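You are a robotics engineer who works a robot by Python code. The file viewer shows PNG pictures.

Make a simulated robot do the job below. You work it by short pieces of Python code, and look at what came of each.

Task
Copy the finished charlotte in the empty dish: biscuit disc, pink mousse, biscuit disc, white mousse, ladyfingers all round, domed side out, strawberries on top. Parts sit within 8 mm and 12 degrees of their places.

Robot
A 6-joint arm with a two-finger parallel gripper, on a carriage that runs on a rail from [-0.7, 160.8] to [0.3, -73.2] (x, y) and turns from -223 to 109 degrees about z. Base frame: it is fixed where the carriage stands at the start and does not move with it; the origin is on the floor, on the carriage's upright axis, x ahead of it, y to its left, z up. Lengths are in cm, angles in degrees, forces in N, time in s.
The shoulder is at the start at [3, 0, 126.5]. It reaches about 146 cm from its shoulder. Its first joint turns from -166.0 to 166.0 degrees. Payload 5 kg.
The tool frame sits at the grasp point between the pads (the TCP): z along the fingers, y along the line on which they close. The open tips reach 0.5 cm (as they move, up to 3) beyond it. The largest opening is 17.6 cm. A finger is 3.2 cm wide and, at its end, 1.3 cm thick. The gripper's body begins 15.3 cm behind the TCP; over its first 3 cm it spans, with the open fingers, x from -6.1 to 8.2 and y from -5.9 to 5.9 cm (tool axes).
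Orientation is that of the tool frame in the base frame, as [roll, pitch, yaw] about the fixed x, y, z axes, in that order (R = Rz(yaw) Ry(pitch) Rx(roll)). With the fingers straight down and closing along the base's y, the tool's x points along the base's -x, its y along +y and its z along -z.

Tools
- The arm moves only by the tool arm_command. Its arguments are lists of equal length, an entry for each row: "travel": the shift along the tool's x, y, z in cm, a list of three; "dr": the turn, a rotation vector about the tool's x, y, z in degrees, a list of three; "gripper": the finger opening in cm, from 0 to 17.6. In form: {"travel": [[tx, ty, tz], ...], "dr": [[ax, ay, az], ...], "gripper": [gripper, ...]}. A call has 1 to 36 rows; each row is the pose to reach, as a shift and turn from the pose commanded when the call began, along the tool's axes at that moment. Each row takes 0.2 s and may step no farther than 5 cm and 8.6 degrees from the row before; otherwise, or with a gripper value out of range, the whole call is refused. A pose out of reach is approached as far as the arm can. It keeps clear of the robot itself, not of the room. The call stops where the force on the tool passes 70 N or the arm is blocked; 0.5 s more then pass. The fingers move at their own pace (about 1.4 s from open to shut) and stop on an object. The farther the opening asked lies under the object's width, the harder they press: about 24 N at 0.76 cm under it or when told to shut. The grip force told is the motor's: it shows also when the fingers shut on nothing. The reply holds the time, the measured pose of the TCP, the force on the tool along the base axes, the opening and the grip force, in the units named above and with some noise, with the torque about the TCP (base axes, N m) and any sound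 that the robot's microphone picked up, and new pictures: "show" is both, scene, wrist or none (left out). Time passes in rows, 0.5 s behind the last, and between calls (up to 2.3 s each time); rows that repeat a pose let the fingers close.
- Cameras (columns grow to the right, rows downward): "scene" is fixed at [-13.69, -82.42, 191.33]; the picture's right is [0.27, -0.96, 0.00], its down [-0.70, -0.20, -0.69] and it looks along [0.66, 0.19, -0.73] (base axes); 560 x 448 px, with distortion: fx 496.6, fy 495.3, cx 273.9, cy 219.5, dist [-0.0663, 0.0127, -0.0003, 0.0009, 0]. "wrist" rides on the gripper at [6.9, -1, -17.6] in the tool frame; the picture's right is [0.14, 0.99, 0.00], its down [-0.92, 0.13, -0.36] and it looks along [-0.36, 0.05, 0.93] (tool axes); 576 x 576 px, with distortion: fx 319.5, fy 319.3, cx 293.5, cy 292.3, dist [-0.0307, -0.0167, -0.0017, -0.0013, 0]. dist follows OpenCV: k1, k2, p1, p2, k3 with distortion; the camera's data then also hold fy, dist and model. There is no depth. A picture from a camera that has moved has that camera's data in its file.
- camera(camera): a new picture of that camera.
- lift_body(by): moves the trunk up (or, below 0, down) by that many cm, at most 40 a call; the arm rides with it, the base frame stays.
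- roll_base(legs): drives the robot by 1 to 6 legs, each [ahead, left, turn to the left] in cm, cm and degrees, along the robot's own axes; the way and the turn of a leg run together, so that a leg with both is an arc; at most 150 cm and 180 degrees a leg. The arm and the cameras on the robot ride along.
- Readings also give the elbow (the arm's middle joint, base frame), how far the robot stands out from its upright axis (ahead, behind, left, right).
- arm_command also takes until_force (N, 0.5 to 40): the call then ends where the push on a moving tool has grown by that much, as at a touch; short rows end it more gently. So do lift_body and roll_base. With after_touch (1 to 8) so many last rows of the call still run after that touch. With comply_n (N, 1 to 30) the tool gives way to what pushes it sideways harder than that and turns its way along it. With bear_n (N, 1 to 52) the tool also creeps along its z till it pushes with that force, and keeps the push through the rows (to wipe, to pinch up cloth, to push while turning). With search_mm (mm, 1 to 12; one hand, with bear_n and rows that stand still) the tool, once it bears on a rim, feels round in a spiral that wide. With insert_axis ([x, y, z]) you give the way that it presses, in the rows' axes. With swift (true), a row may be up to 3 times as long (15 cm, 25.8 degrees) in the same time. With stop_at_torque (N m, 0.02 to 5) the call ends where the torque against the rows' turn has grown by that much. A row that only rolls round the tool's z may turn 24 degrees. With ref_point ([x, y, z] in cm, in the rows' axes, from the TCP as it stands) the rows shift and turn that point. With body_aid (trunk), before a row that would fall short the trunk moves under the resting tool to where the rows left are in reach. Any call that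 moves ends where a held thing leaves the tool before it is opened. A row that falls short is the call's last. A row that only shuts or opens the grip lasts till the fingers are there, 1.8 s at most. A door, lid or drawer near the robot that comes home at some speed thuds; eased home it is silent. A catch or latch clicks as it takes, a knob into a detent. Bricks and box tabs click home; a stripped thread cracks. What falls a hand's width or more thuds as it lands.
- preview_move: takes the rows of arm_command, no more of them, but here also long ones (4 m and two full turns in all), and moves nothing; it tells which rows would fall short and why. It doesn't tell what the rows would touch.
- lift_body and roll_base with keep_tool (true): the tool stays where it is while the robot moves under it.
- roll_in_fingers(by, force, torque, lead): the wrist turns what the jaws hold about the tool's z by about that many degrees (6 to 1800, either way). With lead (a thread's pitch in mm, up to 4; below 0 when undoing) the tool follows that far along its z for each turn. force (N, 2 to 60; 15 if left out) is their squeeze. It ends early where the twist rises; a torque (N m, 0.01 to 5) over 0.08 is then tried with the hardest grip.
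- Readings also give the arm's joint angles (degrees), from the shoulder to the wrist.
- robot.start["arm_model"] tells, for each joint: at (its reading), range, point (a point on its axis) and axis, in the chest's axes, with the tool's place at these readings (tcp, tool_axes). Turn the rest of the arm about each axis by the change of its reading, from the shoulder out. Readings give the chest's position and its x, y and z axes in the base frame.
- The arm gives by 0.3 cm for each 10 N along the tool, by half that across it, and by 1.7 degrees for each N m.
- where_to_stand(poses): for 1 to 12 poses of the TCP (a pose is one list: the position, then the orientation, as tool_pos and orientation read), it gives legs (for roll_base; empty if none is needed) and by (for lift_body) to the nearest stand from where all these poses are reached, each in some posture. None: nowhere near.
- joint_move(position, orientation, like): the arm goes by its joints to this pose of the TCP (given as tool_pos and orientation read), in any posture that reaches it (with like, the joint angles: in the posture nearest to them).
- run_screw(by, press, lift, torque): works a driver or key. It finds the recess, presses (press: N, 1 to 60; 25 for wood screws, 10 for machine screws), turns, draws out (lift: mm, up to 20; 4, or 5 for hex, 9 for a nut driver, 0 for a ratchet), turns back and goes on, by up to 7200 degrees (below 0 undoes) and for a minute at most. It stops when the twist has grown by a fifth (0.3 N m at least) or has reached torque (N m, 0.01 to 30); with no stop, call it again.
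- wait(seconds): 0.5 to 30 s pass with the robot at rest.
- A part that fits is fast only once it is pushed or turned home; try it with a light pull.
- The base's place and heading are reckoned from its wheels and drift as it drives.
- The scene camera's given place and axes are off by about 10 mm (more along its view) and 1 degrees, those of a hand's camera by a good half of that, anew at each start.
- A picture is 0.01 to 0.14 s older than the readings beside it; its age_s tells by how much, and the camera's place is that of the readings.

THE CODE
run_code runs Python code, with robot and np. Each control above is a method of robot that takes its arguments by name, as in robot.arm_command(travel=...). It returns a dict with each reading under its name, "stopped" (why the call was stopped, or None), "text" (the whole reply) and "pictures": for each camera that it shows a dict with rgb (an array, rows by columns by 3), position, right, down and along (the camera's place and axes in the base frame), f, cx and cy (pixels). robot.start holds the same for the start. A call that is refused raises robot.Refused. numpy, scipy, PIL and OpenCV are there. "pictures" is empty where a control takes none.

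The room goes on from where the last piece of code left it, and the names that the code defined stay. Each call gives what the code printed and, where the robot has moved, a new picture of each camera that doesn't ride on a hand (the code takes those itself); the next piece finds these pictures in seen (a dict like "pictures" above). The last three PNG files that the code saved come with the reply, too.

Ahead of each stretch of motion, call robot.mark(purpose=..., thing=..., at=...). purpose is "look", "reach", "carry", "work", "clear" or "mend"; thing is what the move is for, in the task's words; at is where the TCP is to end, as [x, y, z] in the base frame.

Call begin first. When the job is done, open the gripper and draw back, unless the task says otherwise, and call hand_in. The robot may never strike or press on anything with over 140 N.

Request:
begin()

```text
The code runs in /workdir/runs/start0.
time_s: 0.0
tool_pos: [2.7, -65.39, 115.27]
orientation: [180.0, 0.0, 180.0]
ft_force: [0.4, -0.3, -0.2]
moment: [-0.03, -0.03, -0.01]
grip_width: 17.57
finger_force: 0.0
joint angles: [90.2, 26.2, 0.0, 115.4, 0.0, 38.4, -90.2]
elbow: [2.89, -33.05, 182.61]
trunk travel left (down, up): [-23.2, 11.8]
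robot x, y, heading: [0.17, -0.03, -0.0]
stands out: [24.7, 24.7, 183.9, 96.2]
chest position: [0.01, 0.09, 126.44]
chest axes: [[1.0, 0.0, 0.0], [0.0, 1.0, 0.0], [0.0, 0.0, 1.0]]
at 0 s; pictures: scene
```

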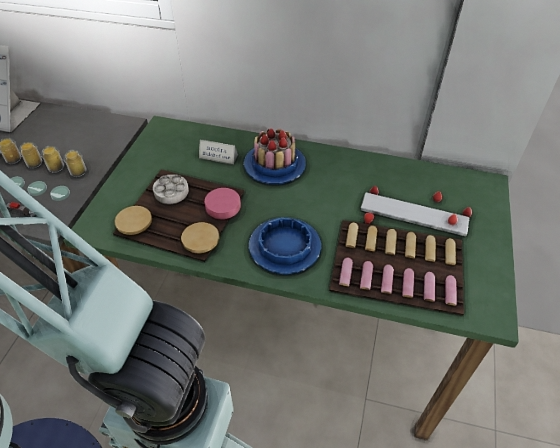

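```python
import numpy as np, cv2, json
from PIL import Image
s=robot.start
for k,v in s.items():
    if k!='pictures': print(k, v)
p=s['pictures']
for c in p:
    print(c,{k:v for k,v in p[c].items() if k!='rgb'})
im=p['scene']['rgb']
Image.fromarray(im).crop((90,100,530,350)).resize((1760,1000),Image.LANCZOS).save('s0.png')
r=robot.camera(camera='wrist')
w=r['pictures']['wrist']; print({k:v for k,v in w.items() if k!='rgb'})
Image.fromarray(w['rgb']).save('w0.png')
```

```text
stopped None
text time_s: 0.0
tool_pos: [2.7, -65.39, 115.27]
orientation: [180.0, 0.0, 180.0]
ft_force: [0.4, -0.3, -0.2]
moment: [-0.03, -0.03, -0.01]
grip_width: 17.57
finger_force: 0.0
joint angles: [90.2, 26.2, 0.0, 115.4, 0.0, 38.4, -90.2]
elbow: [2.89, -33.05, 182.61]
trunk travel left (down, up): [-23.2, 11.8]
robot x, y, heading: [0.17, -0.03, -0.0]
stands out: [24.7, 24.7, 183.9, 96.2]
chest position: [0.01, 0.09, 126.44]
chest axes: [[1.0, 0.0, 0.0], [0.0, 1.0, 0.0], [0.0, 0.0, 1.0]]
time_s 0.0
tool_pos [2.7, -65.39, 115.27]
orientation [180.0, 0.0, 180.0]
ft_force [0.4, -0.3, -0.2]
moment [-0.03, -0.03, -0.01]
grip_width 17.57
finger_force 0.0
joint angles [90.2, 26.2, 0.0, 115.4, 0.0, 38.4, -90.2]
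elbow [2.89, -33.05, 182.61]
trunk travel left (down, up) [-23.2, 11.8]
robot x, y, heading [0.17, -0.03, -0.0]
stands out [24.7, 24.7, 183.9, 96.2]
chest position [0.01, 0.09, 126.44]
chest axes [[1.0, 0.0, 0.0], [0.0, 1.0, 0.0], [0.0, 0.0, 1.0]]
arm_model {'at': [90.22, 26.23, 0.0, 115.4, -0.01, 38.36, -90.22], 'range': [[-164.0, 164.0], [-84.0, 118.0], [0.0, 0.0], [2.0, 147.0], [-164.0, 164.0], [-115.0, 115.0], [-172.0, 172.0]], 'point': [[3.0, 0.0, -17.8], [3.0, 0.0, 0.0], [2.97, -8.62, 17.48], [2.87, -32.75, 56.28], [2.82, -45.62, 47.27], [2.75, -65.48, 22.19], [2.74, -65.48, 15.19]], 'axis': [[0.0, 0.0, -1.0], [1.0, -0.0039, 0.0], [0.0, 0.0, 0.0], [1.0, -0.0039, 0.0], [-0.0024, -0.6206, -0.7841], [1.0, -0.0038, -0.0001], [-0.0001, 0.0, -1.0]], 'slides': [False, False, False, False, False, False, False], 'tcp': [2.74, -65.47, -11.11], 'tool_axes': [[-1.0, -0.0001, 0.0001], [-0.0001, 1.0, 0.0], [-0.0001, 0.0, -1.0]]}
scene {'position': array([-13.69, -82.42, 191.33]), 'right': array([ 0.2724, -0.9622,  0.    ]), 'down': array([-0.6998, -0.1981, -0.6863]), 'along': array([ 0.6603,  0.1869, -0.7273]), 'f': 496.6, 'cx': 273.9, 'cy': 219.5, 'fy': 495.3, 'dist': array([-0.0663,  0.0127, -0.0003,  0.0009,  0.    ]), 'model': 'radial', 'age_s': 0.096}
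wrist {'position': array([ -4.33, -66.43, 132.95]), 'right': array([-1.387e-01,  9.903e-01, -2.000e-04]), 'down': array([0.9228, 0.1293, 0.363 ]), 'along': array([ 0.3596,  0.0501, -0.9317]), 'f': 319.5, 'cx': 293.5, 'cy': 292.3, 'fy': 319.3, 'dist': array([-0.0307, -0.0167, -0.0017, -0.0013,  0.    ]), 'model': 'radial', 'age_s': 0.031}
{'position': array([ -4.33, -66.43, 132.95]), 'right': array([-1.387e-01,  9.903e-01, -2.000e-04]), 'down': array([0.9228, 0.1293, 0.363 ]), 'along': array([ 0.3596,  0.0501, -0.9317]), 'f': 319.5, 'cx': 293.5, 'cy': 292.3, 'fy': 319.3, 'dist': array([-0.0307, -0.0167, -0.0017, -0.0013,  0.    ]), 'model': 'radial', 'age_s': 0.031}
at 0 s; pictures: s0.png, w0.png
```

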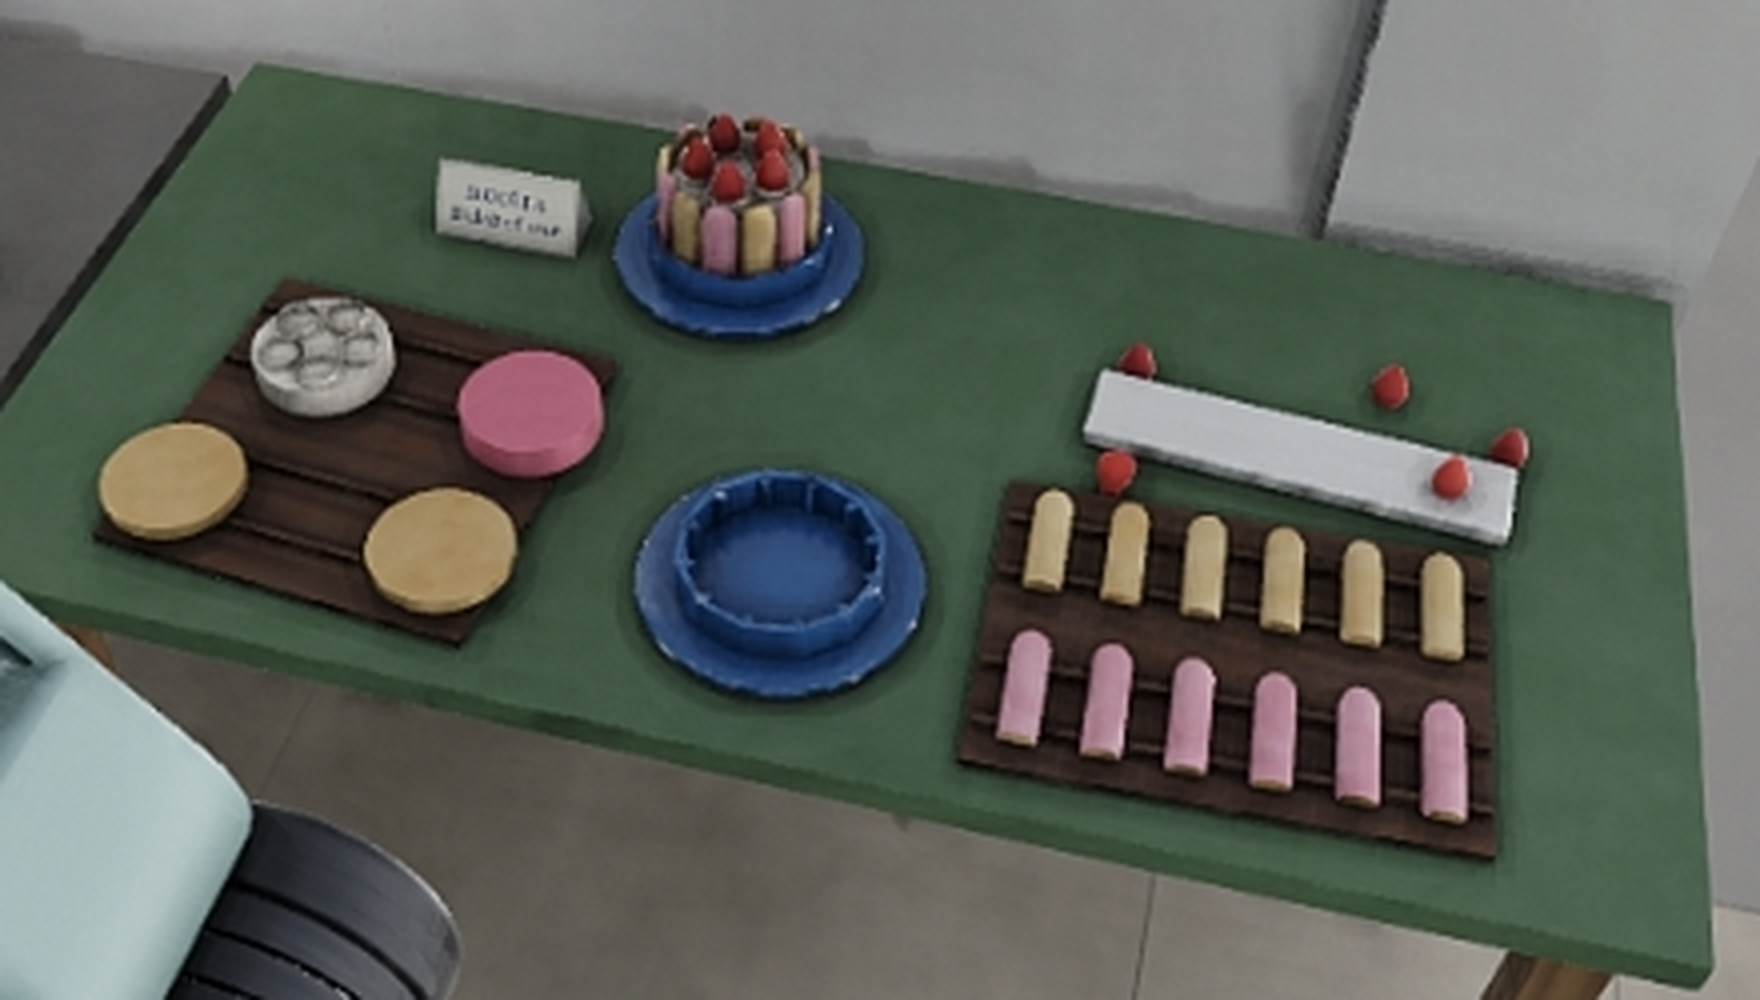

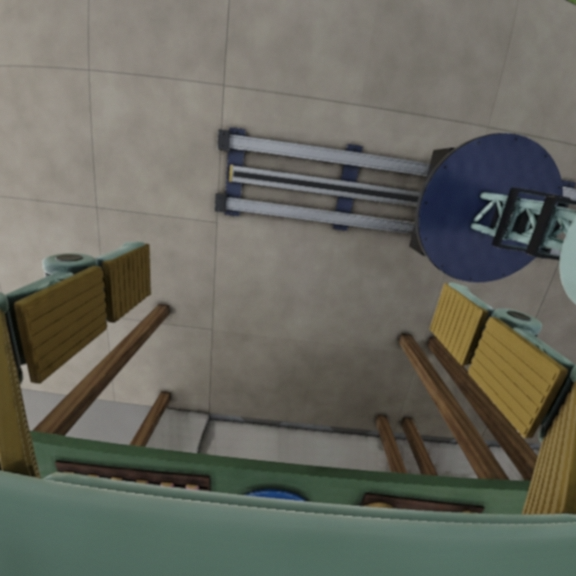

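```python
from scipy.spatial.transform import Rotation as Rot
from scipy.optimize import least_squares
def camK(c): return np.array([[c['f'],0,c['cx']],[0,c['fy'],c['cy']],[0,0,1.]])
def camR(c):
    M=np.array([c['right'],c['down'],c['along']],float)
    u,_,vt=np.linalg.svd(M); return u@vt
def ray(c,uv):
    uv=np.array(uv,float).reshape(-1,1,2)
    n=cv2.undistortPointsIter(uv,camK(c),np.array(c['dist'],float),None,None,(3,50,1e-9)).reshape(-1,2)
    d=np.c_[n,np.ones(len(n))]@camR(c)
    return d/np.linalg.norm(d,axis=1)[:,None]
def onz(c,uv,z):
    d=ray(c,uv); p=np.array(c['position'],float)
    return p+d*((z-p[2])/d[:,2])[:,None]
def proj(c,P):
    P=np.array(P,float).reshape(-1,3)
    q=(P-np.array(c['position']))@camR(c).T
    x=q[:,0]/q[:,2];y=q[:,1]/q[:,2];r2=x*x+y*y
    k1,k2,p1,p2,k3=c['dist']
    f=1+k1*r2+k2*r2*r2+k3*r2**3
    xd=x*f+2*p1*x*y+p2*(r2+2*x*x); yd=y*f+p1*(r2+2*y*y)+2*p2*x*y
    return np.c_[c['f']*xd+c['cx'],c['fy']*yd+c['cy']]
def tri(obs):
    A=np.zeros((3,3));b=np.zeros(3)
    for c,uv in obs:
        d=ray(c,uv)[0];M=np.eye(3)-np.outer(d,d);A+=M;b+=M@np.array(c['position'])
    P=np.linalg.solve(A,b)
    return P,[np.round(proj(c,P)[0]-np.array(uv),1) for c,uv in obs]
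def avgcam(name,n=6):
    ps=[robot.camera(camera=name)['pictures'][name] for i in range(n)]
    c=dict(ps[-1]); c['rgb']=np.mean([q['rgb'].astype(float) for q in ps],0).round().astype(np.uint8)
    for k in('position','right','down','along'): c[k]=np.mean([q[k] for q in ps],0)
    return c
def crop(c,box,sc,fn,pts=None,grid=20,gain=1.0):
    from PIL import ImageDraw
    a=np.clip(c['rgb'].astype(float)*gain,0,255).astype(np.uint8)
    im=Image.fromarray(a).crop(box).resize((int((box[2]-box[0])*sc),int((box[3]-box[1])*sc)),Image.BICUBIC)
    d=ImageDraw.Draw(im)
    if grid:
        for x in range((box[0]//grid+1)*grid,box[2],grid):
            X=(x-box[0]+.5)*sc; d.line([X,0,X,8],fill='yellow'); d.text((X+2,8),str(x),fill='yellow')
        for y in range((box[1]//grid+1)*grid,box[3],grid):
            Y=(y-box[1]+.5)*sc; d.line([0,Y,8,Y],fill='yellow'); d.text((10,Y-4),str(y),fill='yellow')
    if pts is not None:
        for u,v in pts:
            X=(u-box[0]+.5)*sc;Y=(v-box[1]+.5)*sc; d.ellipse([X-1.5,Y-1.5,X+1.5,Y+1.5],fill=(0,255,255))
    im.save(fn)
S0=avgcam('scene',10); W0=avgcam('wrist',4)
print(onz(S0,[(420,435)],0), onz(W0,[(165,309),(405,339),(166,396),(381,418)],0))
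for z in (70,75,80,85,90):
    print(z,onz(S0,[(517,343),(508,175),(153,116),(285,245),(275,165)],z).round(1).tolist(), onz(W0,[(35,432),(280,466),(530,482)],z).round(1).tolist())
crop(S0,(235,115,315,195),12,'a.png',gain=1.3)
crop(S0,(240,205,330,285),12,'b.png',gain=1.5)
crop(S0,(320,175,490,325),7,'c.png',gain=1.2)
```

```text
[[  66.42208148 -117.43418172    0.        ]] [[  63.32144803 -116.40454152    0.        ]
 [  63.31126682   -3.28627243    0.        ]
 [ 113.22789072 -116.51623875    0.        ]
 [ 111.94312341   -2.9451266     0.        ]]
70 [[69.5, -128.6, 70.0], [142.2, -128.9, 70.0], [140.5, 14.3, 70.0], [86.6, -57.7, 70.0], [123.7, -44.0, 70.0]] [[69.7, -126.1, 70.0], [70.9, -59.6, 70.0], [70.0, 14.6, 70.0]]
75 [[66.1, -126.7, 75.0], [135.8, -127.0, 75.0], [134.1, 10.3, 75.0], [82.5, -58.7, 75.0], [118.0, -45.5, 75.0]] [[63.8, -121.4, 75.0], [64.9, -60.1, 75.0], [64.1, 8.2, 75.0]]
80 [[62.6, -124.8, 80.0], [129.4, -125.1, 80.0], [127.8, 6.3, 80.0], [78.3, -59.8, 80.0], [112.4, -47.1, 80.0]] [[57.9, -116.6, 80.0], [59.0, -60.7, 80.0], [58.2, 1.7, 80.0]]
85 [[59.2, -122.9, 85.0], [122.9, -123.2, 85.0], [121.4, 2.3, 85.0], [74.2, -60.8, 85.0], [106.7, -48.7, 85.0]] [[52.0, -111.9, 85.0], [53.0, -61.2, 85.0], [52.3, -4.7, 85.0]]
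90 [[55.8, -121.0, 90.0], [116.5, -121.3, 90.0], [115.1, -1.7, 90.0], [70.1, -61.8, 90.0], [101.0, -50.3, 90.0]] [[46.1, -107.2, 90.0], [47.0, -61.8, 90.0], [46.4, -11.1, 90.0]]
at 0 s; pictures: a.png, b.png, c.png
```

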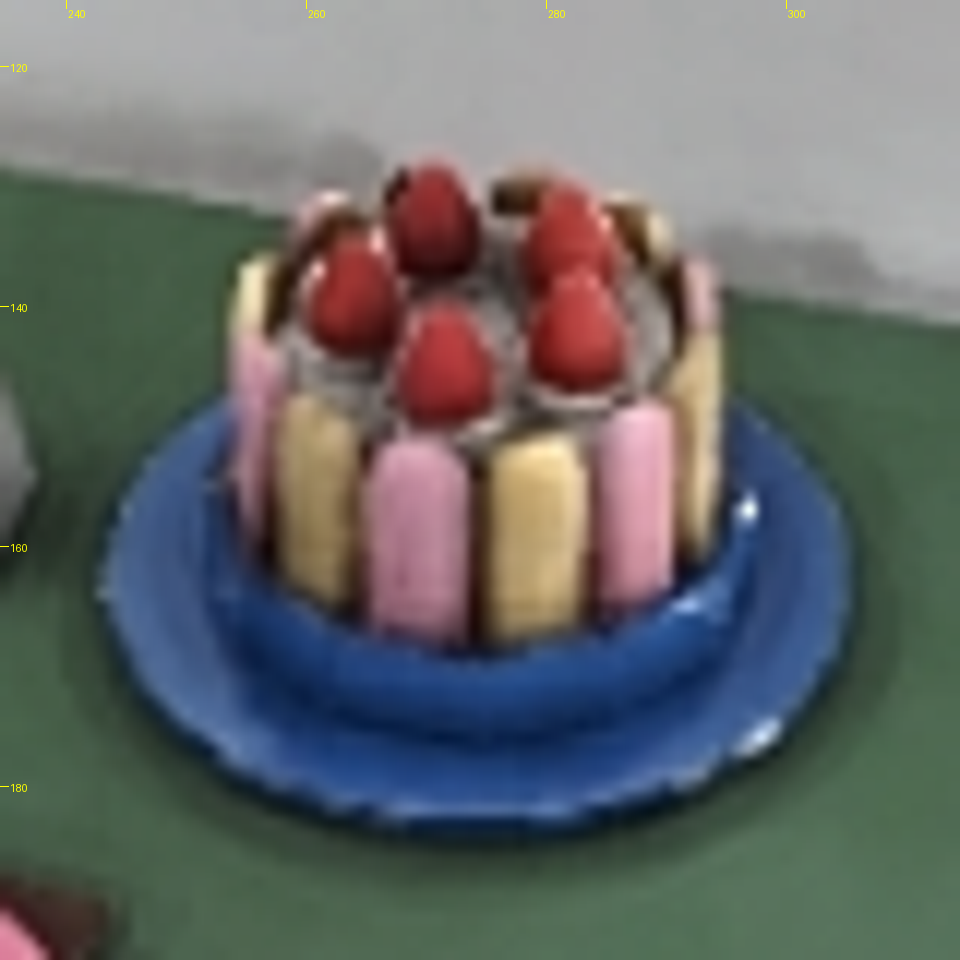

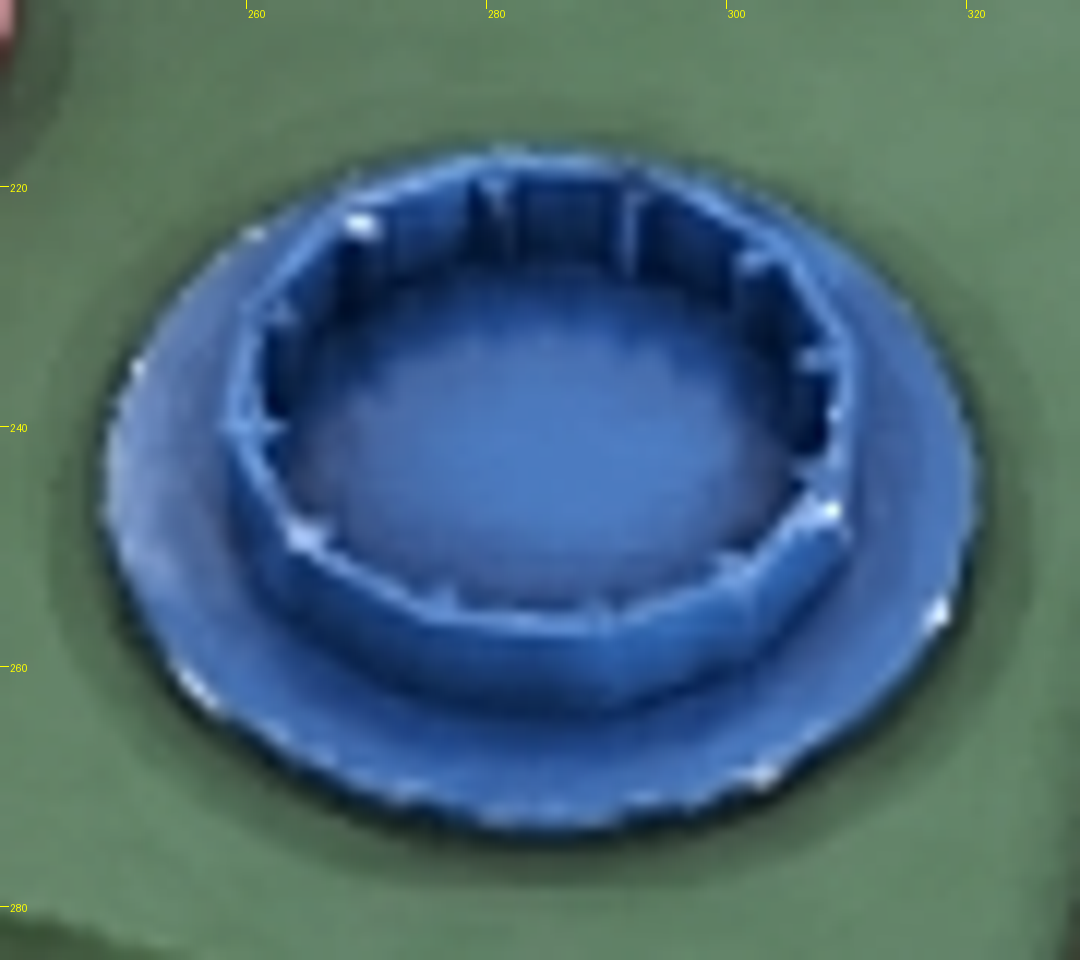

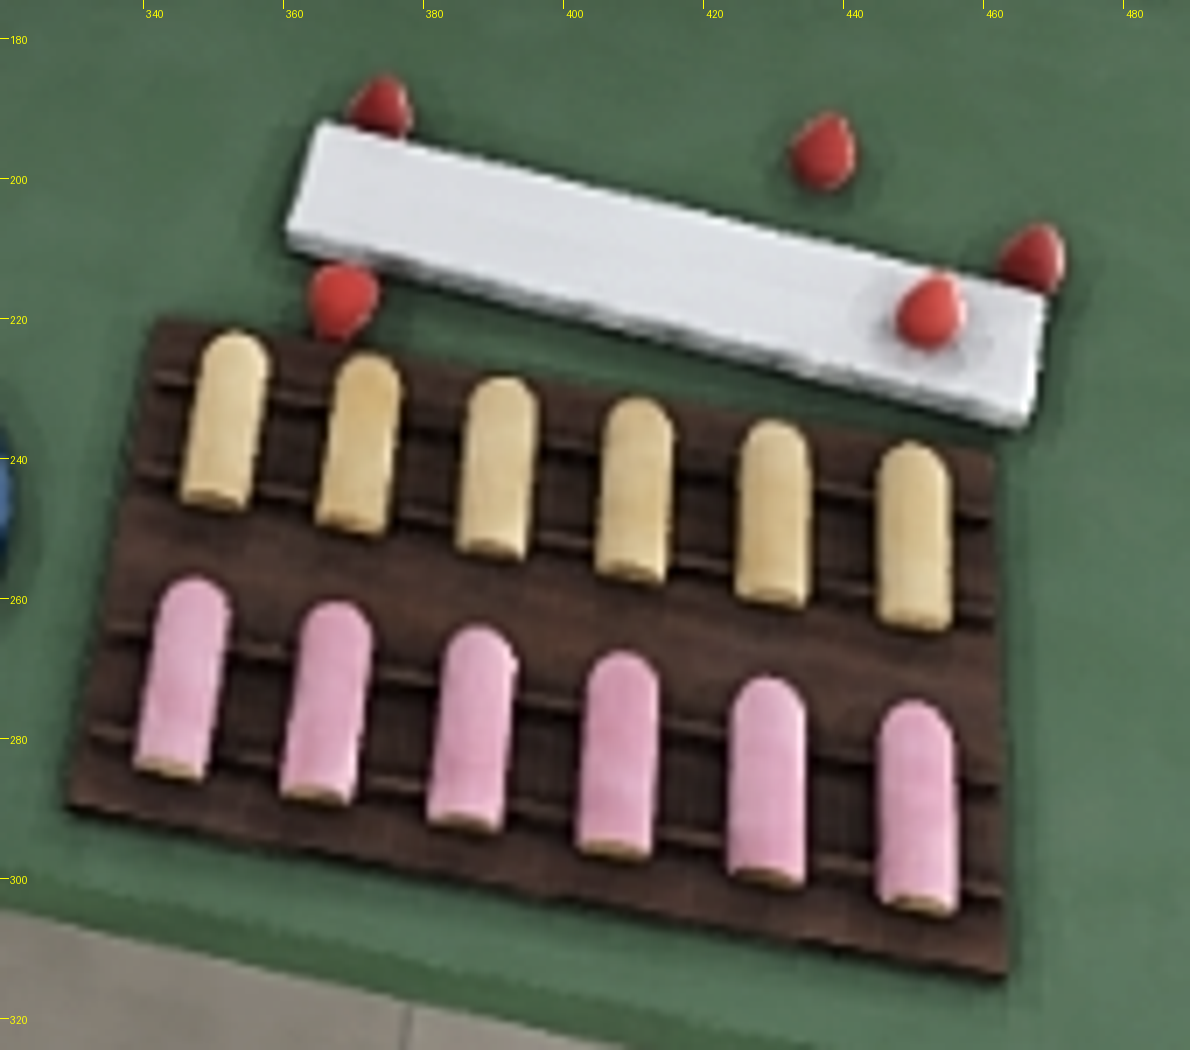

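```python
def show(n,uv,z): print(n, onz(S0,uv,z).round(1).tolist())
show('bisc',[(133,218.5),(200,236)],78.5)
show('pink',[(222.5,200.5)],79.5); show('white',[(170.7,186)],79.5)
show('dish rim',[(284.3,237),(259,238),(310,238)],79.3); show('plate',[(284.5,245.5),(248,244),(321,245)],76)
show('model plate',[(274.4,161.8),(243,162),(305.5,162)],76)
show('yellow round',[(353.5,222),(372.5,225),(391.5,228.3),(411,231.3),(430,234.5),(450,237.7)],77.5)
show('yellow flat',[(350.3,247),(369.7,250.5),(389.7,254),(409.7,257.3),(429.8,261),(450,264.5)],77)
show('pink round',[(347.5,257),(367.5,260.5),(388,264),(408.5,267.5),(429.3,271),(450,274.6)],77.5)
show('pink flat',[(343.5,285.7),(364.7,289.3),(386,293),(407.3,297),(429,301),(450.7,305)],77)
show('straw',[(374,190.5),(437.3,197),(467.3,212),(452.5,219.5),(368.7,217.3)],76.5)
show('slab',[(365,192),(361,207.5),(466,233),(469,217)],77)
AM=robot.start['arm_model']
J=[0,1,3,4,5,6]
AX=np.array([AM['axis'][i] for i in J]);AX/=np.linalg.norm(AX,axis=1)[:,None]
PT=np.array([AM['point'][i] for i in J]);Q0=np.array([AM['at'][i] for i in J]);RG=np.array([AM['range'][i] for i in J])
T0R=np.array(AM['tool_axes']).T; T0P=np.array(AM['tcp'])
def fk(q,chest,allp=False):
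    R=np.eye(3);t=np.zeros(3);pts=[]
    for i in range(6):
        pts.append(R@PT[i]+t+chest)
        Ri=Rot.from_rotvec(AX[i]*np.radians(q[i]-Q0[i])).as_matrix()
        t=R@(PT[i]-Ri@PT[i])+t;R=R@Ri
    if allp: return R@T0P+t+chest,R@T0R,pts
    return R@T0P+t+chest,R@T0R
print(fk(np.zeros(6),np.zeros(3),True))
crop(S0,(105,160,255,270),7,'a.png',gain=1.2)
crop(S0,(190,130,245,172),14,'b.png',gain=1.2)
crop(W0,(0,220,576,540),3,'c.png',gain=1.3)
```

```text
bisc [[77.1, -10.6, 78.5], [76.0, -33.7, 78.5]]
pink [[91.4, -35.5, 79.5]]
white [[93.3, -16.5, 79.5]]
dish rim [[81.9, -58.6, 79.3], [79.5, -51.4, 79.3], [83.6, -66.1, 79.3]]
plate [[81.4, -58.9, 76.0], [78.9, -48.0, 76.0], [84.6, -69.5, 76.0]]
model plate [[118.5, -45.2, 76.0], [115.4, -34.3, 76.0], [121.5, -55.9, 76.0]]
yellow round [[95.4, -77.5, 77.5], [95.8, -83.5, 77.5], [96.0, -89.4, 77.5], [96.4, -95.4, 77.5], [96.6, -101.2, 77.5], [97.0, -107.2, 77.5]]
yellow flat [[85.4, -78.3, 77.0], [85.6, -84.1, 77.0], [85.9, -90.1, 77.0], [86.2, -96.0, 77.0], [86.4, -101.9, 77.0], [86.7, -107.8, 77.0]]
pink round [[80.9, -78.2, 77.5], [81.2, -84.1, 77.5], [81.5, -90.0, 77.5], [81.8, -96.0, 77.5], [82.1, -101.9, 77.5], [82.4, -107.8, 77.5]]
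pink flat [[70.7, -78.9, 77.0], [71.1, -84.9, 77.0], [71.4, -90.8, 77.0], [71.7, -96.7, 77.0], [71.9, -102.6, 77.0], [72.2, -108.5, 77.0]]
straw [[112.7, -81.7, 76.5], [115.4, -102.7, 76.5], [110.9, -112.6, 76.5], [106.1, -108.0, 76.5], [99.8, -81.8, 76.5]]
slab [[110.6, -78.9, 77.0], [103.0, -78.8, 77.0], [100.8, -112.1, 77.0], [108.2, -113.0, 77.0]]
(array([3.00645068e+00, 5.52568397e-03, 1.45303562e+02]), array([[ 9.99999991e-01,  8.64542691e-05,  1.74152198e-04],
       [-8.64514200e-05,  1.00000000e+00, -1.63600202e-05],
       [-1.74153612e-04,  1.63549642e-05,  9.99999990e-01]]), [array([  3. ,   0. , -17.8]), array([3., 0., 0.]), array([ 7.50348141e+00, -2.54634391e-03,  6.49594985e+01]), array([ 3.00592969e+00, -2.08234147e-03,  8.00124560e+01]), array([3.00331713e+00, 5.37044016e-03, 1.12003562e+02]), array([ 3.00450061e+00, -4.04401187e-03,  1.19003562e+02])])
at 0 s; pictures: a.png, b.png, c.png
```

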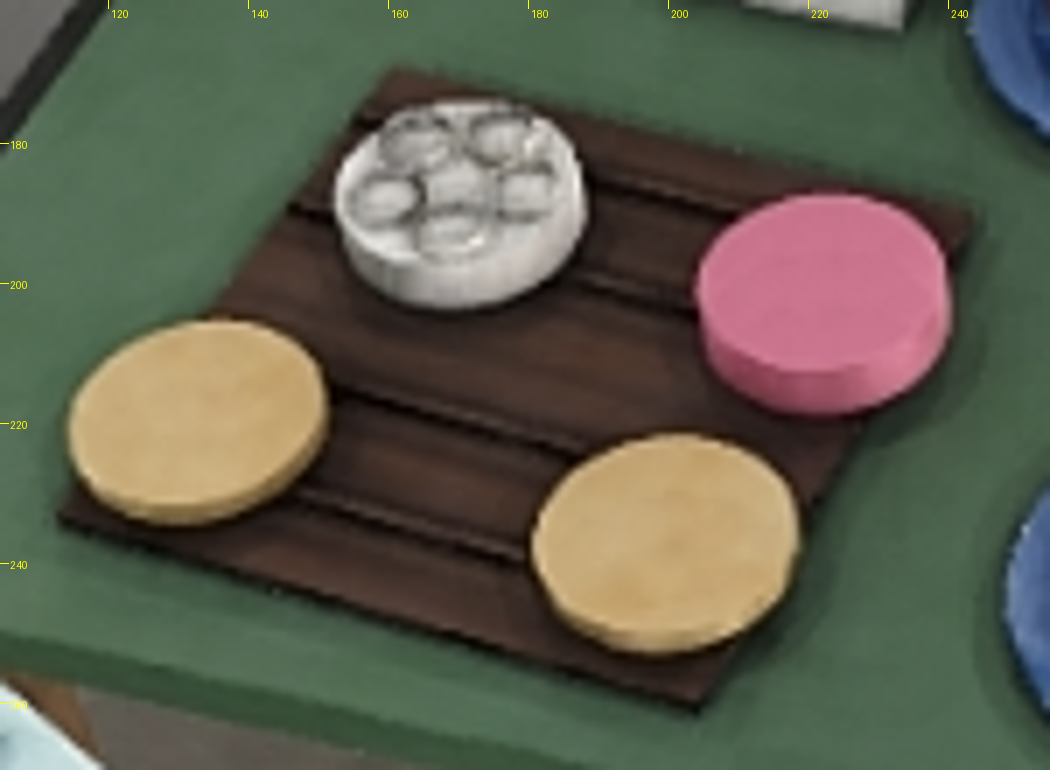

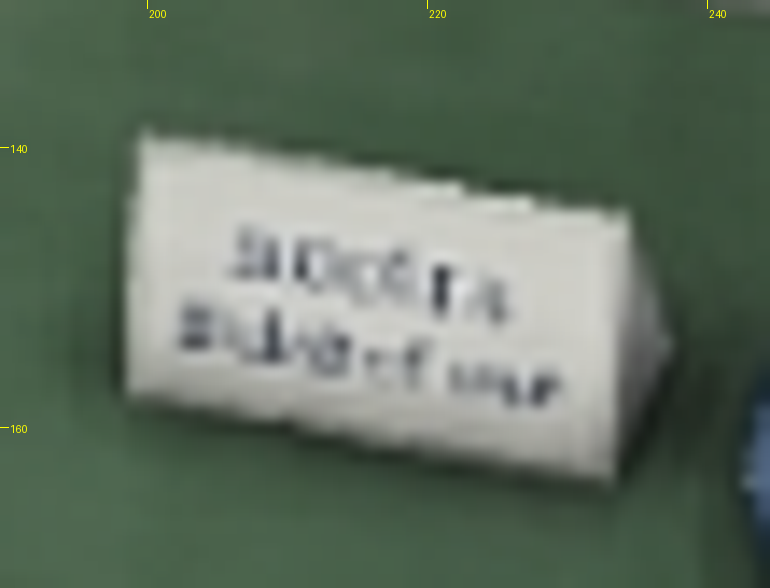

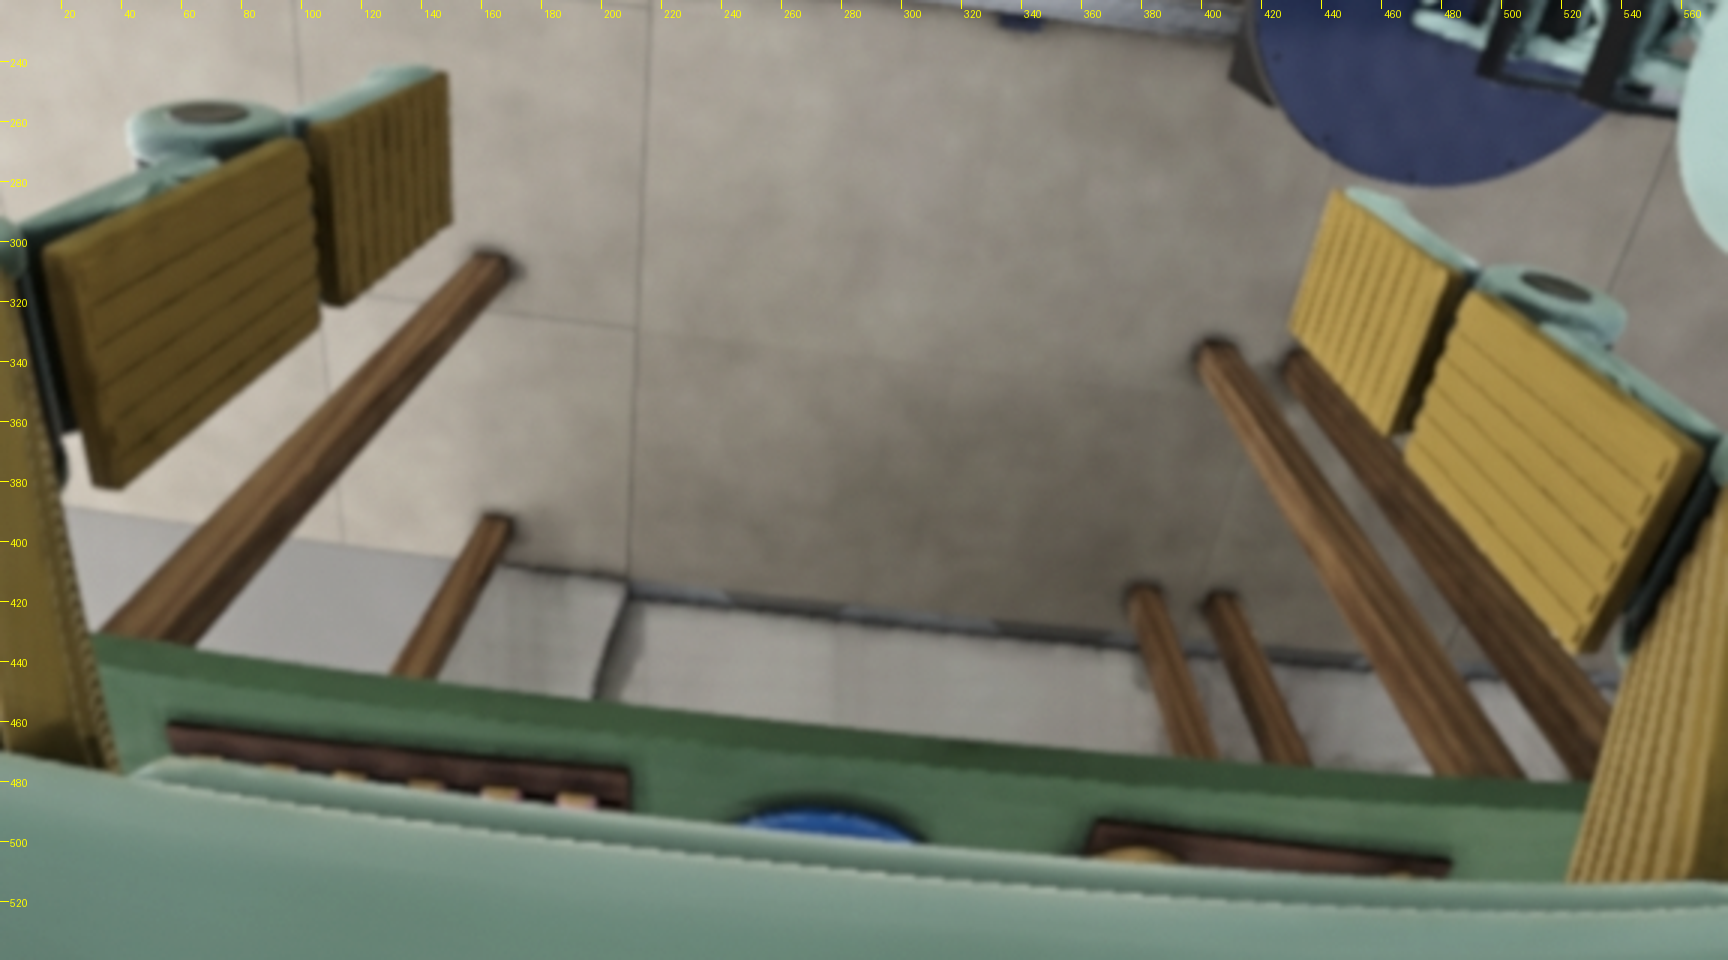

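```python
for a,b in [((56,461),(463,313.5)),((209,476),(329,289.5)),((364,493),(204.5,261)),((483,506),(113,233.5))]:
    print(tri([(W0,a),(S0,b)]))
# analytic IK
_,_,P0=fk(np.zeros(6),np.zeros(3),True)
L1=np.hypot(4.5,64.96);A1=np.arctan2(4.5,64.96);L2=np.hypot(4.5,47.04);A2=np.arctan2(-4.5,47.04);LT=33.3
def Rz(a): return Rot.from_euler('z',a,degrees=True).as_matrix()
def Ry(a): return Rot.from_euler('y',a,degrees=True).as_matrix()
def Rx(a): return Rot.from_euler('x',a,degrees=True).as_matrix()
def ik(p,R,chest):
    w=np.array(p,float)-LT*R[:,2]-chest-np.array([3,0,0])
    q1=-np.degrees(np.arctan2(w[1],w[0])); r=np.hypot(w[0],w[1]); D=np.hypot(r,w[2])
    c=(D*D-L1*L1-L2*L2)/(2*L1*L2)
    if abs(c)>1: return []
    g=np.arccos(c); b=np.arctan2(r,w[2])-np.arctan2(L2*np.sin(g),L1+L2*np.cos(g))
    q2=np.degrees(b-A1); q3=np.degrees(g+A1-A2)
    M=(Rz(-q1)@Ry(q2+q3)).T@R
    out=[]
    q5=np.degrees(np.arccos(np.clip(M[2,2],-1,1))); a=np.degrees(np.arctan2(M[1,2],M[0,2])); c=np.degrees(np.arctan2(M[2,1],-M[2,0]))
    wr=lambda x:(x+180)%360-180
    out.append(np.array([q1,q2,q3,wr(a),q5,wr(c)])); out.append(np.array([q1,q2,q3,wr(a+180),-q5,wr(c+180)]))
    return out
print(ik([2.7,-65.39,115.27],Rot.from_euler('xyz',[180,0,180],degrees=True).as_matrix(),np.array([0.01,.09,126.44])))
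qq=np.array([20,40,70,30,60,50.]);p,R=fk(qq,np.zeros(3));print(ik(p,R,np.zeros(3)))
def margin(q): return np.min(np.minimum(q-RG[:,0],RG[:,1]-q))
def toolR(az,lean):
    # gripper leans by 'lean' from the vertical toward azimuth az; camera on the side opposite az (lean>0: upper side)
    return Rz(az)@Ry(lean)@np.diag([-1.,1,-1])
def placeR(az,a): # gripper leans outward toward az by 90-a, camera on the outer side
    return Rz(az)@Ry(90-a)@np.diag([1.,-1,-1])
def best(p,R,ch):
    s=ik(p,R,ch)
    if not s: return -99
    return max(min(margin(q),q[2]-15) for q in s)
for cy in(-60,-73):
  for cz in (104,115,126.4,138):
    ch=np.array([0.3,cy,cz]); row=[]
    for x in(79,94):
      for y in(-78,-90,-108):
        ok=[a for a in range(0,80,2) if best([x,y,77.5],toolR(-3,a),ch)>2]; row.append(max(ok) if ok else None)
    row2=[]
    for az in range(0,181,15):
        P=np.array([81,-58.7,85])+6*np.array([np.cos(np.radians(az)),np.sin(np.radians(az)),0])
        ok=[a for a in range(10,90,2) if best(P,placeR(az,a),ch)>2]; row2.append(min(ok) if ok else None)
    print(cy,cz,'max a pick',row,'min a place',row2)
```

```text
(array([  65.88227081, -111.44802922,   81.43870692]), [array([2.8, 4.4]), array([2.6, 4.2])])
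(array([ 65.96149794, -76.13858077,  79.56974547]), [array([2.8, 2.3]), array([2.3, 2.1])])
(array([ 67.0841466 , -38.72234194,  78.7999581 ]), [array([0.1, 0. ]), array([0.1, 0. ])])
(array([68.25755469, -7.77527187, 79.80981835]), [array([-3. ,  0.8]), array([-2.6,  0.5])])
[array([ 90.27125166,  26.27666745, 115.42056715,   0.        ,
        38.3027654 , -90.27125166]), array([  90.27125166,   26.27666745,  115.42056715, -180.        ,
        -38.3027654 ,   89.72874834])]
[array([20.007168  , 40.01562356, 69.97253301, 29.99582206, 60.02137675,
       50.00626817]), array([  20.007168  ,   40.01562356,   69.97253301, -150.00417794,
        -60.02137675, -129.99373183])]
-60 104 max a pick [56, 52, 44, 34, 30, 16] min a place [None, 74, 40, 30, 18, 10, 10, 10, 10, 10, 10, 32, 40]
-60 115 max a pick [58, 54, 44, 34, 30, 16] min a place [None, 80, 36, 28, 14, 10, 10, 10, 10, 10, 10, 10, 36]
-60 126.4 max a pick [58, 54, 40, 32, 26, 14] min a place [None, 82, 36, 28, 14, 10, 10, 10, 10, 10, 10, 10, 16]
-60 138 max a pick [52, 48, 34, 26, 22, 10] min a place [None, 84, 38, 30, 18, 10, 10, 10, 10, 10, 10, 10, 16]
-73 104 max a pick [58, 56, 50, 36, 34, 26] min a place [None, None, 44, 38, 28, 12, 10, 10, 10, 10, 10, 10, 32]
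-73 115 max a pick [60, 58, 52, 38, 34, 26] min a place [None, None, 42, 36, 26, 10, 10, 10, 10, 10, 10, 10, 10]
-73 126.4 max a pick [60, 58, 50, 34, 32, 24] min a place [None, None, 40, 36, 26, 10, 10, 10, 10, 10, 10, 10, 12]
-73 138 max a pick [56, 54, 44, 30, 26, 20] min a place [None, None, 44, 38, 28, 14, 10, 10, 10, 10, 10, 10, 10]
at 0 s; pictures: none, as the robot has not moved
```

```python
from scipy.spatial.transform import Slerp
from scipy.ndimage import gaussian_filter1d
def RE(o): return Rot.from_euler('xyz',o,degrees=True).as_matrix()
ST={'p':np.array(robot.start['tool_pos'],float),'R':RE(robot.start['orientation']),'g':17.6,'last':robot.start}
def chest(): return np.array(ST['last']['chest position'],float)
def dense(wps,rnd=3.0,start=None):
    p0,R0,g0=start if start else (ST['p'],ST['R'],ST['g'])
    P=[np.array(p0,float)];Rs=[R0];G=[g0]
    for p,R,g in wps:
        P.append(np.array(p,float) if p is not None else P[-1]);Rs.append(R if R is not None else Rs[-1]);G.append(g if g is not None else G[-1])
    pp=[P[0]];qq=[Rot.from_matrix(Rs[0]).as_quat()];gg=[G[0]]
    for i in range(1,len(P)):
        ang=np.degrees(Rot.from_matrix(Rs[i-1].T@Rs[i]).magnitude())
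        L=max(np.linalg.norm(P[i]-P[i-1]),ang*5/8.6,0.05);n=max(2,int(L/0.1))
        t=np.linspace(0,1,n+1)[1:];sl=Slerp([0,1],Rot.from_matrix([Rs[i-1],Rs[i]]))(t).as_quat()
        for k in range(n):
            q=sl[k] if sl[k]@qq[-1]>0 else -sl[k]
            pp.append(P[i-1]+(P[i]-P[i-1])*t[k]);qq.append(q);gg.append(G[i-1]+(G[i]-G[i-1])*t[k])
    X=np.c_[pp,qq,gg]
    if len(wps)>1 and rnd>0:
        s=rnd/2/0.1;m=int(4*s)+1
        Xp=np.pad(X,((m,m),(0,0)),mode='reflect',reflect_type='odd')
        X=gaussian_filter1d(Xp,s,axis=0)[m:-m]
        X[0]=np.r_[pp[0],qq[0],gg[0]];X[-1]=np.r_[pp[-1],qq[-1],gg[-1]]
    return X
def plan(wps,v=4.4,rnd=3.0,acc=1.3,vend=0.6,v0=0.6,start=None):
    X=dense(wps,rnd,start);Rr=Rot.from_quat(X[:,3:7])
    ds=np.maximum(np.linalg.norm(np.diff(X[:,:3],axis=0),axis=1),np.degrees((Rr[:-1].inv()*Rr[1:]).magnitude())*5/8.6)+1e-9
    s=np.r_[0,np.cumsum(ds)];L=s[-1]
    vv=np.minimum(v,np.minimum(np.sqrt(v0**2+2*acc*s),np.sqrt(vend**2+2*acc*(L-s))))
    t=np.r_[0,np.cumsum(ds/((vv[1:]+vv[:-1])/2))];n=max(1,int(np.ceil(t[-1])))
    tt=np.linspace(0,t[-1],n+1)[1:]
    Y=np.stack([np.interp(tt,t,X[:,k]) for k in range(8)],1)
    return [(y[:3],Rot.from_quat(y[3:7]).as_matrix(),float(np.clip(y[7],0,17.6))) for y in Y]
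def rowsarg(rows,p0=None,R0=None):
    p0=ST['p'] if p0 is None else p0;R0=ST['R'] if R0 is None else R0
    return dict(travel=[(R0.T@(p-p0)).round(4).tolist() for p,R,g in rows],dr=[Rot.from_matrix(R0.T@R).as_rotvec(degrees=True).round(4).tolist() for p,R,g in rows],gripper=[round(g,3) for p,R,g in rows])
def brief(r):
    print('t',r['time_s'],'pos',r['tool_pos'],'ori',r['orientation'],'F',r['ft_force'],'M',r['moment'],'grip',r['grip_width'],r['finger_force'],'q',r['joint angles'],'chest',r['chest position'],'STOP' if r['stopped'] else '',r['stopped'] or '')
    known=('time_s','tool_pos','orientation','ft_force','moment','grip_width','finger_force','joint angles','elbow','trunk travel','robot x','stands out','chest ')
    for l in r['text'].split('\n'):
        if l.strip() and not l.startswith(known): print('  >>',l)
def run(rows,**kw):
    for i in range(0,len(rows),36):
        ch=rows[i:i+36]
        r=robot.arm_command(**rowsarg(ch),**kw);ST['last']=r
        if r['stopped']:
            ST['p']=np.array(r['tool_pos'],float);ST['R']=RE(r['orientation']);brief(r);return r
        ST['p'],ST['R'],ST['g']=ch[-1]
    brief(r)
    print('   err',(np.array(r['tool_pos'])-ST['p']).round(2),Rot.from_matrix(RE(r['orientation'])@ST['R'].T).as_rotvec(degrees=True).round(2))
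    return r
def go(wps,v=4.4,rnd=3.0,vend=0.6,**kw): return run(plan(wps,v=v,rnd=rnd,vend=vend),**kw)
VIEWS={}
def snap(name,n=5,cam='wrist'):
    rs=[robot.camera(camera=cam) for i in range(n)]
    ps=[r['pictures'][cam] for r in rs]
    c=dict(ps[-1]); c['rgb']=np.mean([q['rgb'].astype(float) for q in ps],0).round().astype(np.uint8)
    for k in('position','right','down','along'): c[k]=np.mean([q[k] for q in ps],0)
    if 'tool_pos' in rs[-1]:
        c['tp']=np.mean([r['tool_pos'] for r in rs],0);c['tR']=Rot.from_matrix([RE(r['orientation']) for r in rs]).mean().as_matrix();c['g']=np.mean([r['grip_width'] for r in rs])
    VIEWS[name]=c;return c
r=robot.camera(camera='wrist');print([k for k in r]);print(r['text'])
RD=RE([180,0,180])
robot.mark(purpose='reach',thing='biscuit disc',at=[72,-58,104])
r=go([([72,-58,104],RD,17.6)])
c=snap('v1');crop(c,(0,0,576,576),2,'a.png',grid=50,gain=1.2)
```

```text
['stopped', 'text', 'taken', 'pictures']
taken
t 4.2 pos [72.05, -58.01, 104.09] ori [180.0, -0.5, 180.0] F [-0.3, 0.5, -1.3] M [-0.05, 0.06, 0.01] grip 17.57 0.2 q [40.0, 49.4, 0.0, 82.2, -0.3, 48.7, -39.7] chest [0.02, 0.08, 126.44]  
  >> joints allow a turn about the tool's z of: [210.0, -130.0]
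   err [ 0.05 -0.01  0.09] [ 0.   0.5 -0. ]
at 4 s; pictures: scene, a.png
```

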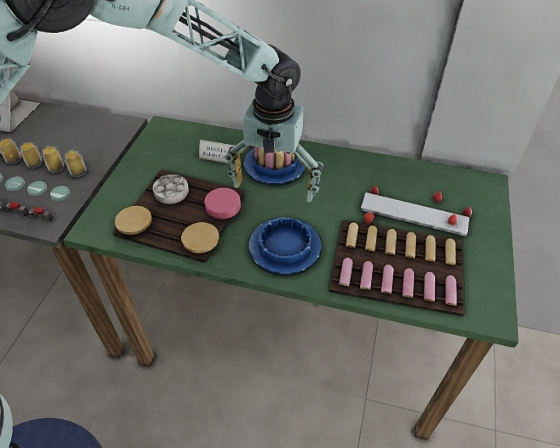

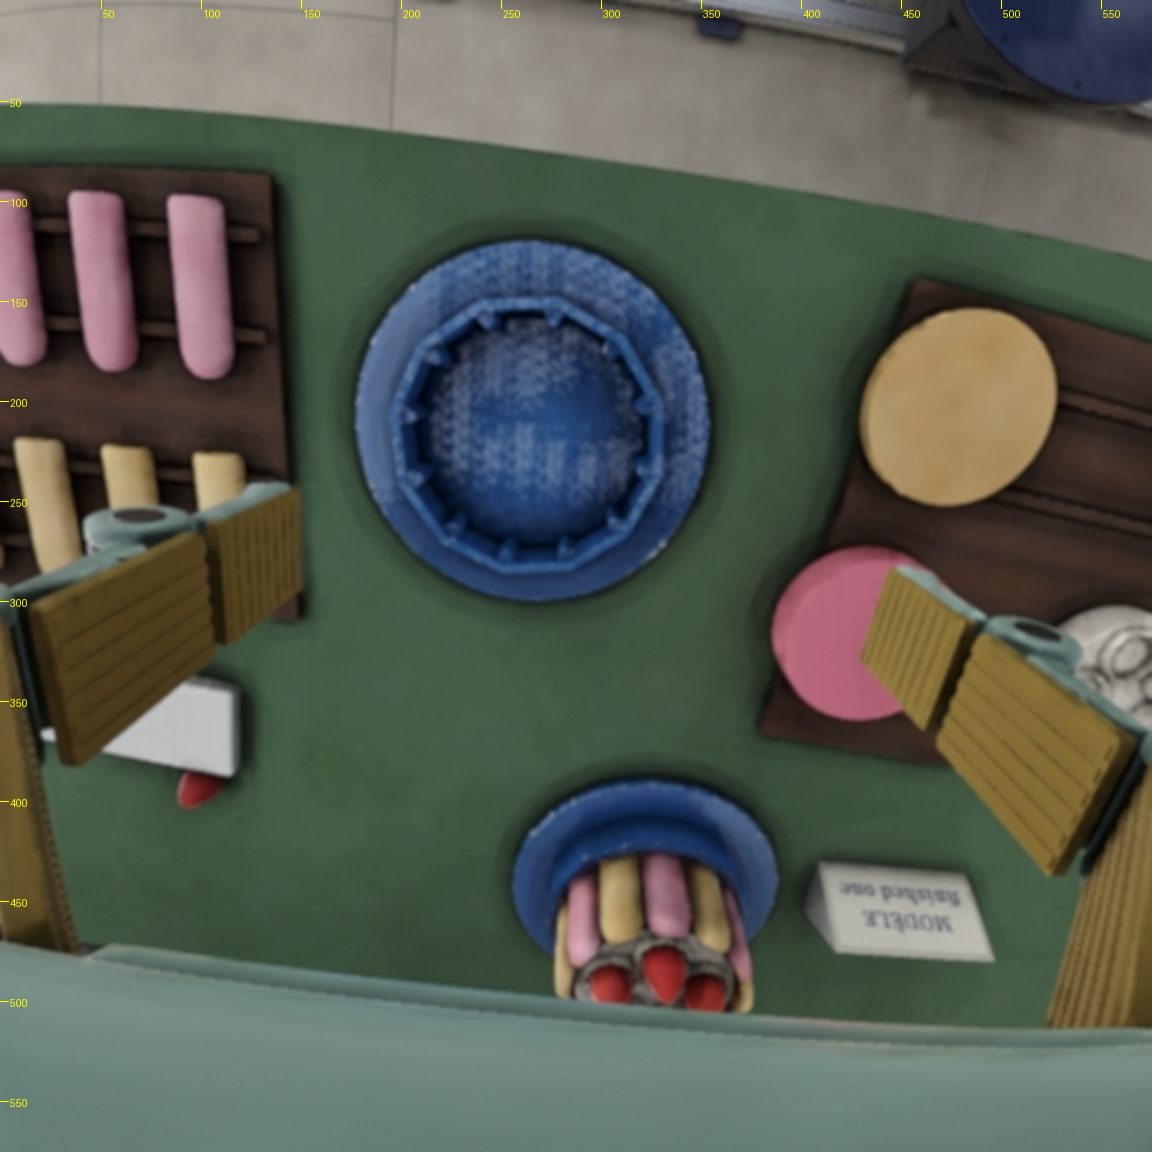

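```python
c=VIEWS['v1']
crop(c,(170,110,360,310),6,'a.png',gain=1.6)
crop(c,(250,380,400,515),8,'b.png',gain=1.5)
crop(c,(0,70,170,320),5,'c.png',gain=1.5)
ribs=[(244,159),(275,157),(304,173),(319,202),(320,234),(307,259),(282,272),(254,274),(227,262),(210,237),(207,207),(218,177)]
for z in (79,80,81,82):
    P=onz(c,ribs,z);m=P.mean(0);print(z,m.round(2),np.linalg.norm(P-m,axis=1).round(2),(np.degrees(np.arctan2(*(P-m)[:,1::-1].T))).round(1))
print(robot.camera(camera='wrist')['taken'])
```

```text
79 [ 71.65 -62.02  79.  ] [7.77 7.83 7.8  7.55 7.69 7.87 7.59 7.7  7.85 7.69 7.56 7.76] [-155.2  176.1  146.   115.4   83.7   55.1   25.6   -4.3  -34.5  -64.6
  -94.5 -125.4]
80 [ 71.5  -61.95  80.  ] [7.59 7.65 7.62 7.37 7.51 7.68 7.41 7.52 7.66 7.51 7.38 7.58] [-155.2  176.1  146.   115.4   83.7   55.1   25.6   -4.3  -34.5  -64.6
  -94.5 -125.4]
81 [ 71.35 -61.88  81.  ] [7.41 7.47 7.44 7.2  7.33 7.5  7.23 7.34 7.48 7.33 7.2  7.4 ] [-155.2  176.1  146.   115.4   83.7   55.1   25.6   -4.3  -34.5  -64.6
  -94.5 -125.4]
82 [ 71.2  -61.81  82.  ] [7.22 7.28 7.25 7.02 7.15 7.32 7.06 7.16 7.3  7.15 7.03 7.22] [-155.2  176.1  146.   115.4   83.7   55.1   25.6   -4.3  -34.5  -64.6
  -94.5 -125.4]
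at 4 s; pictures: a.png, b.png, c.png
```

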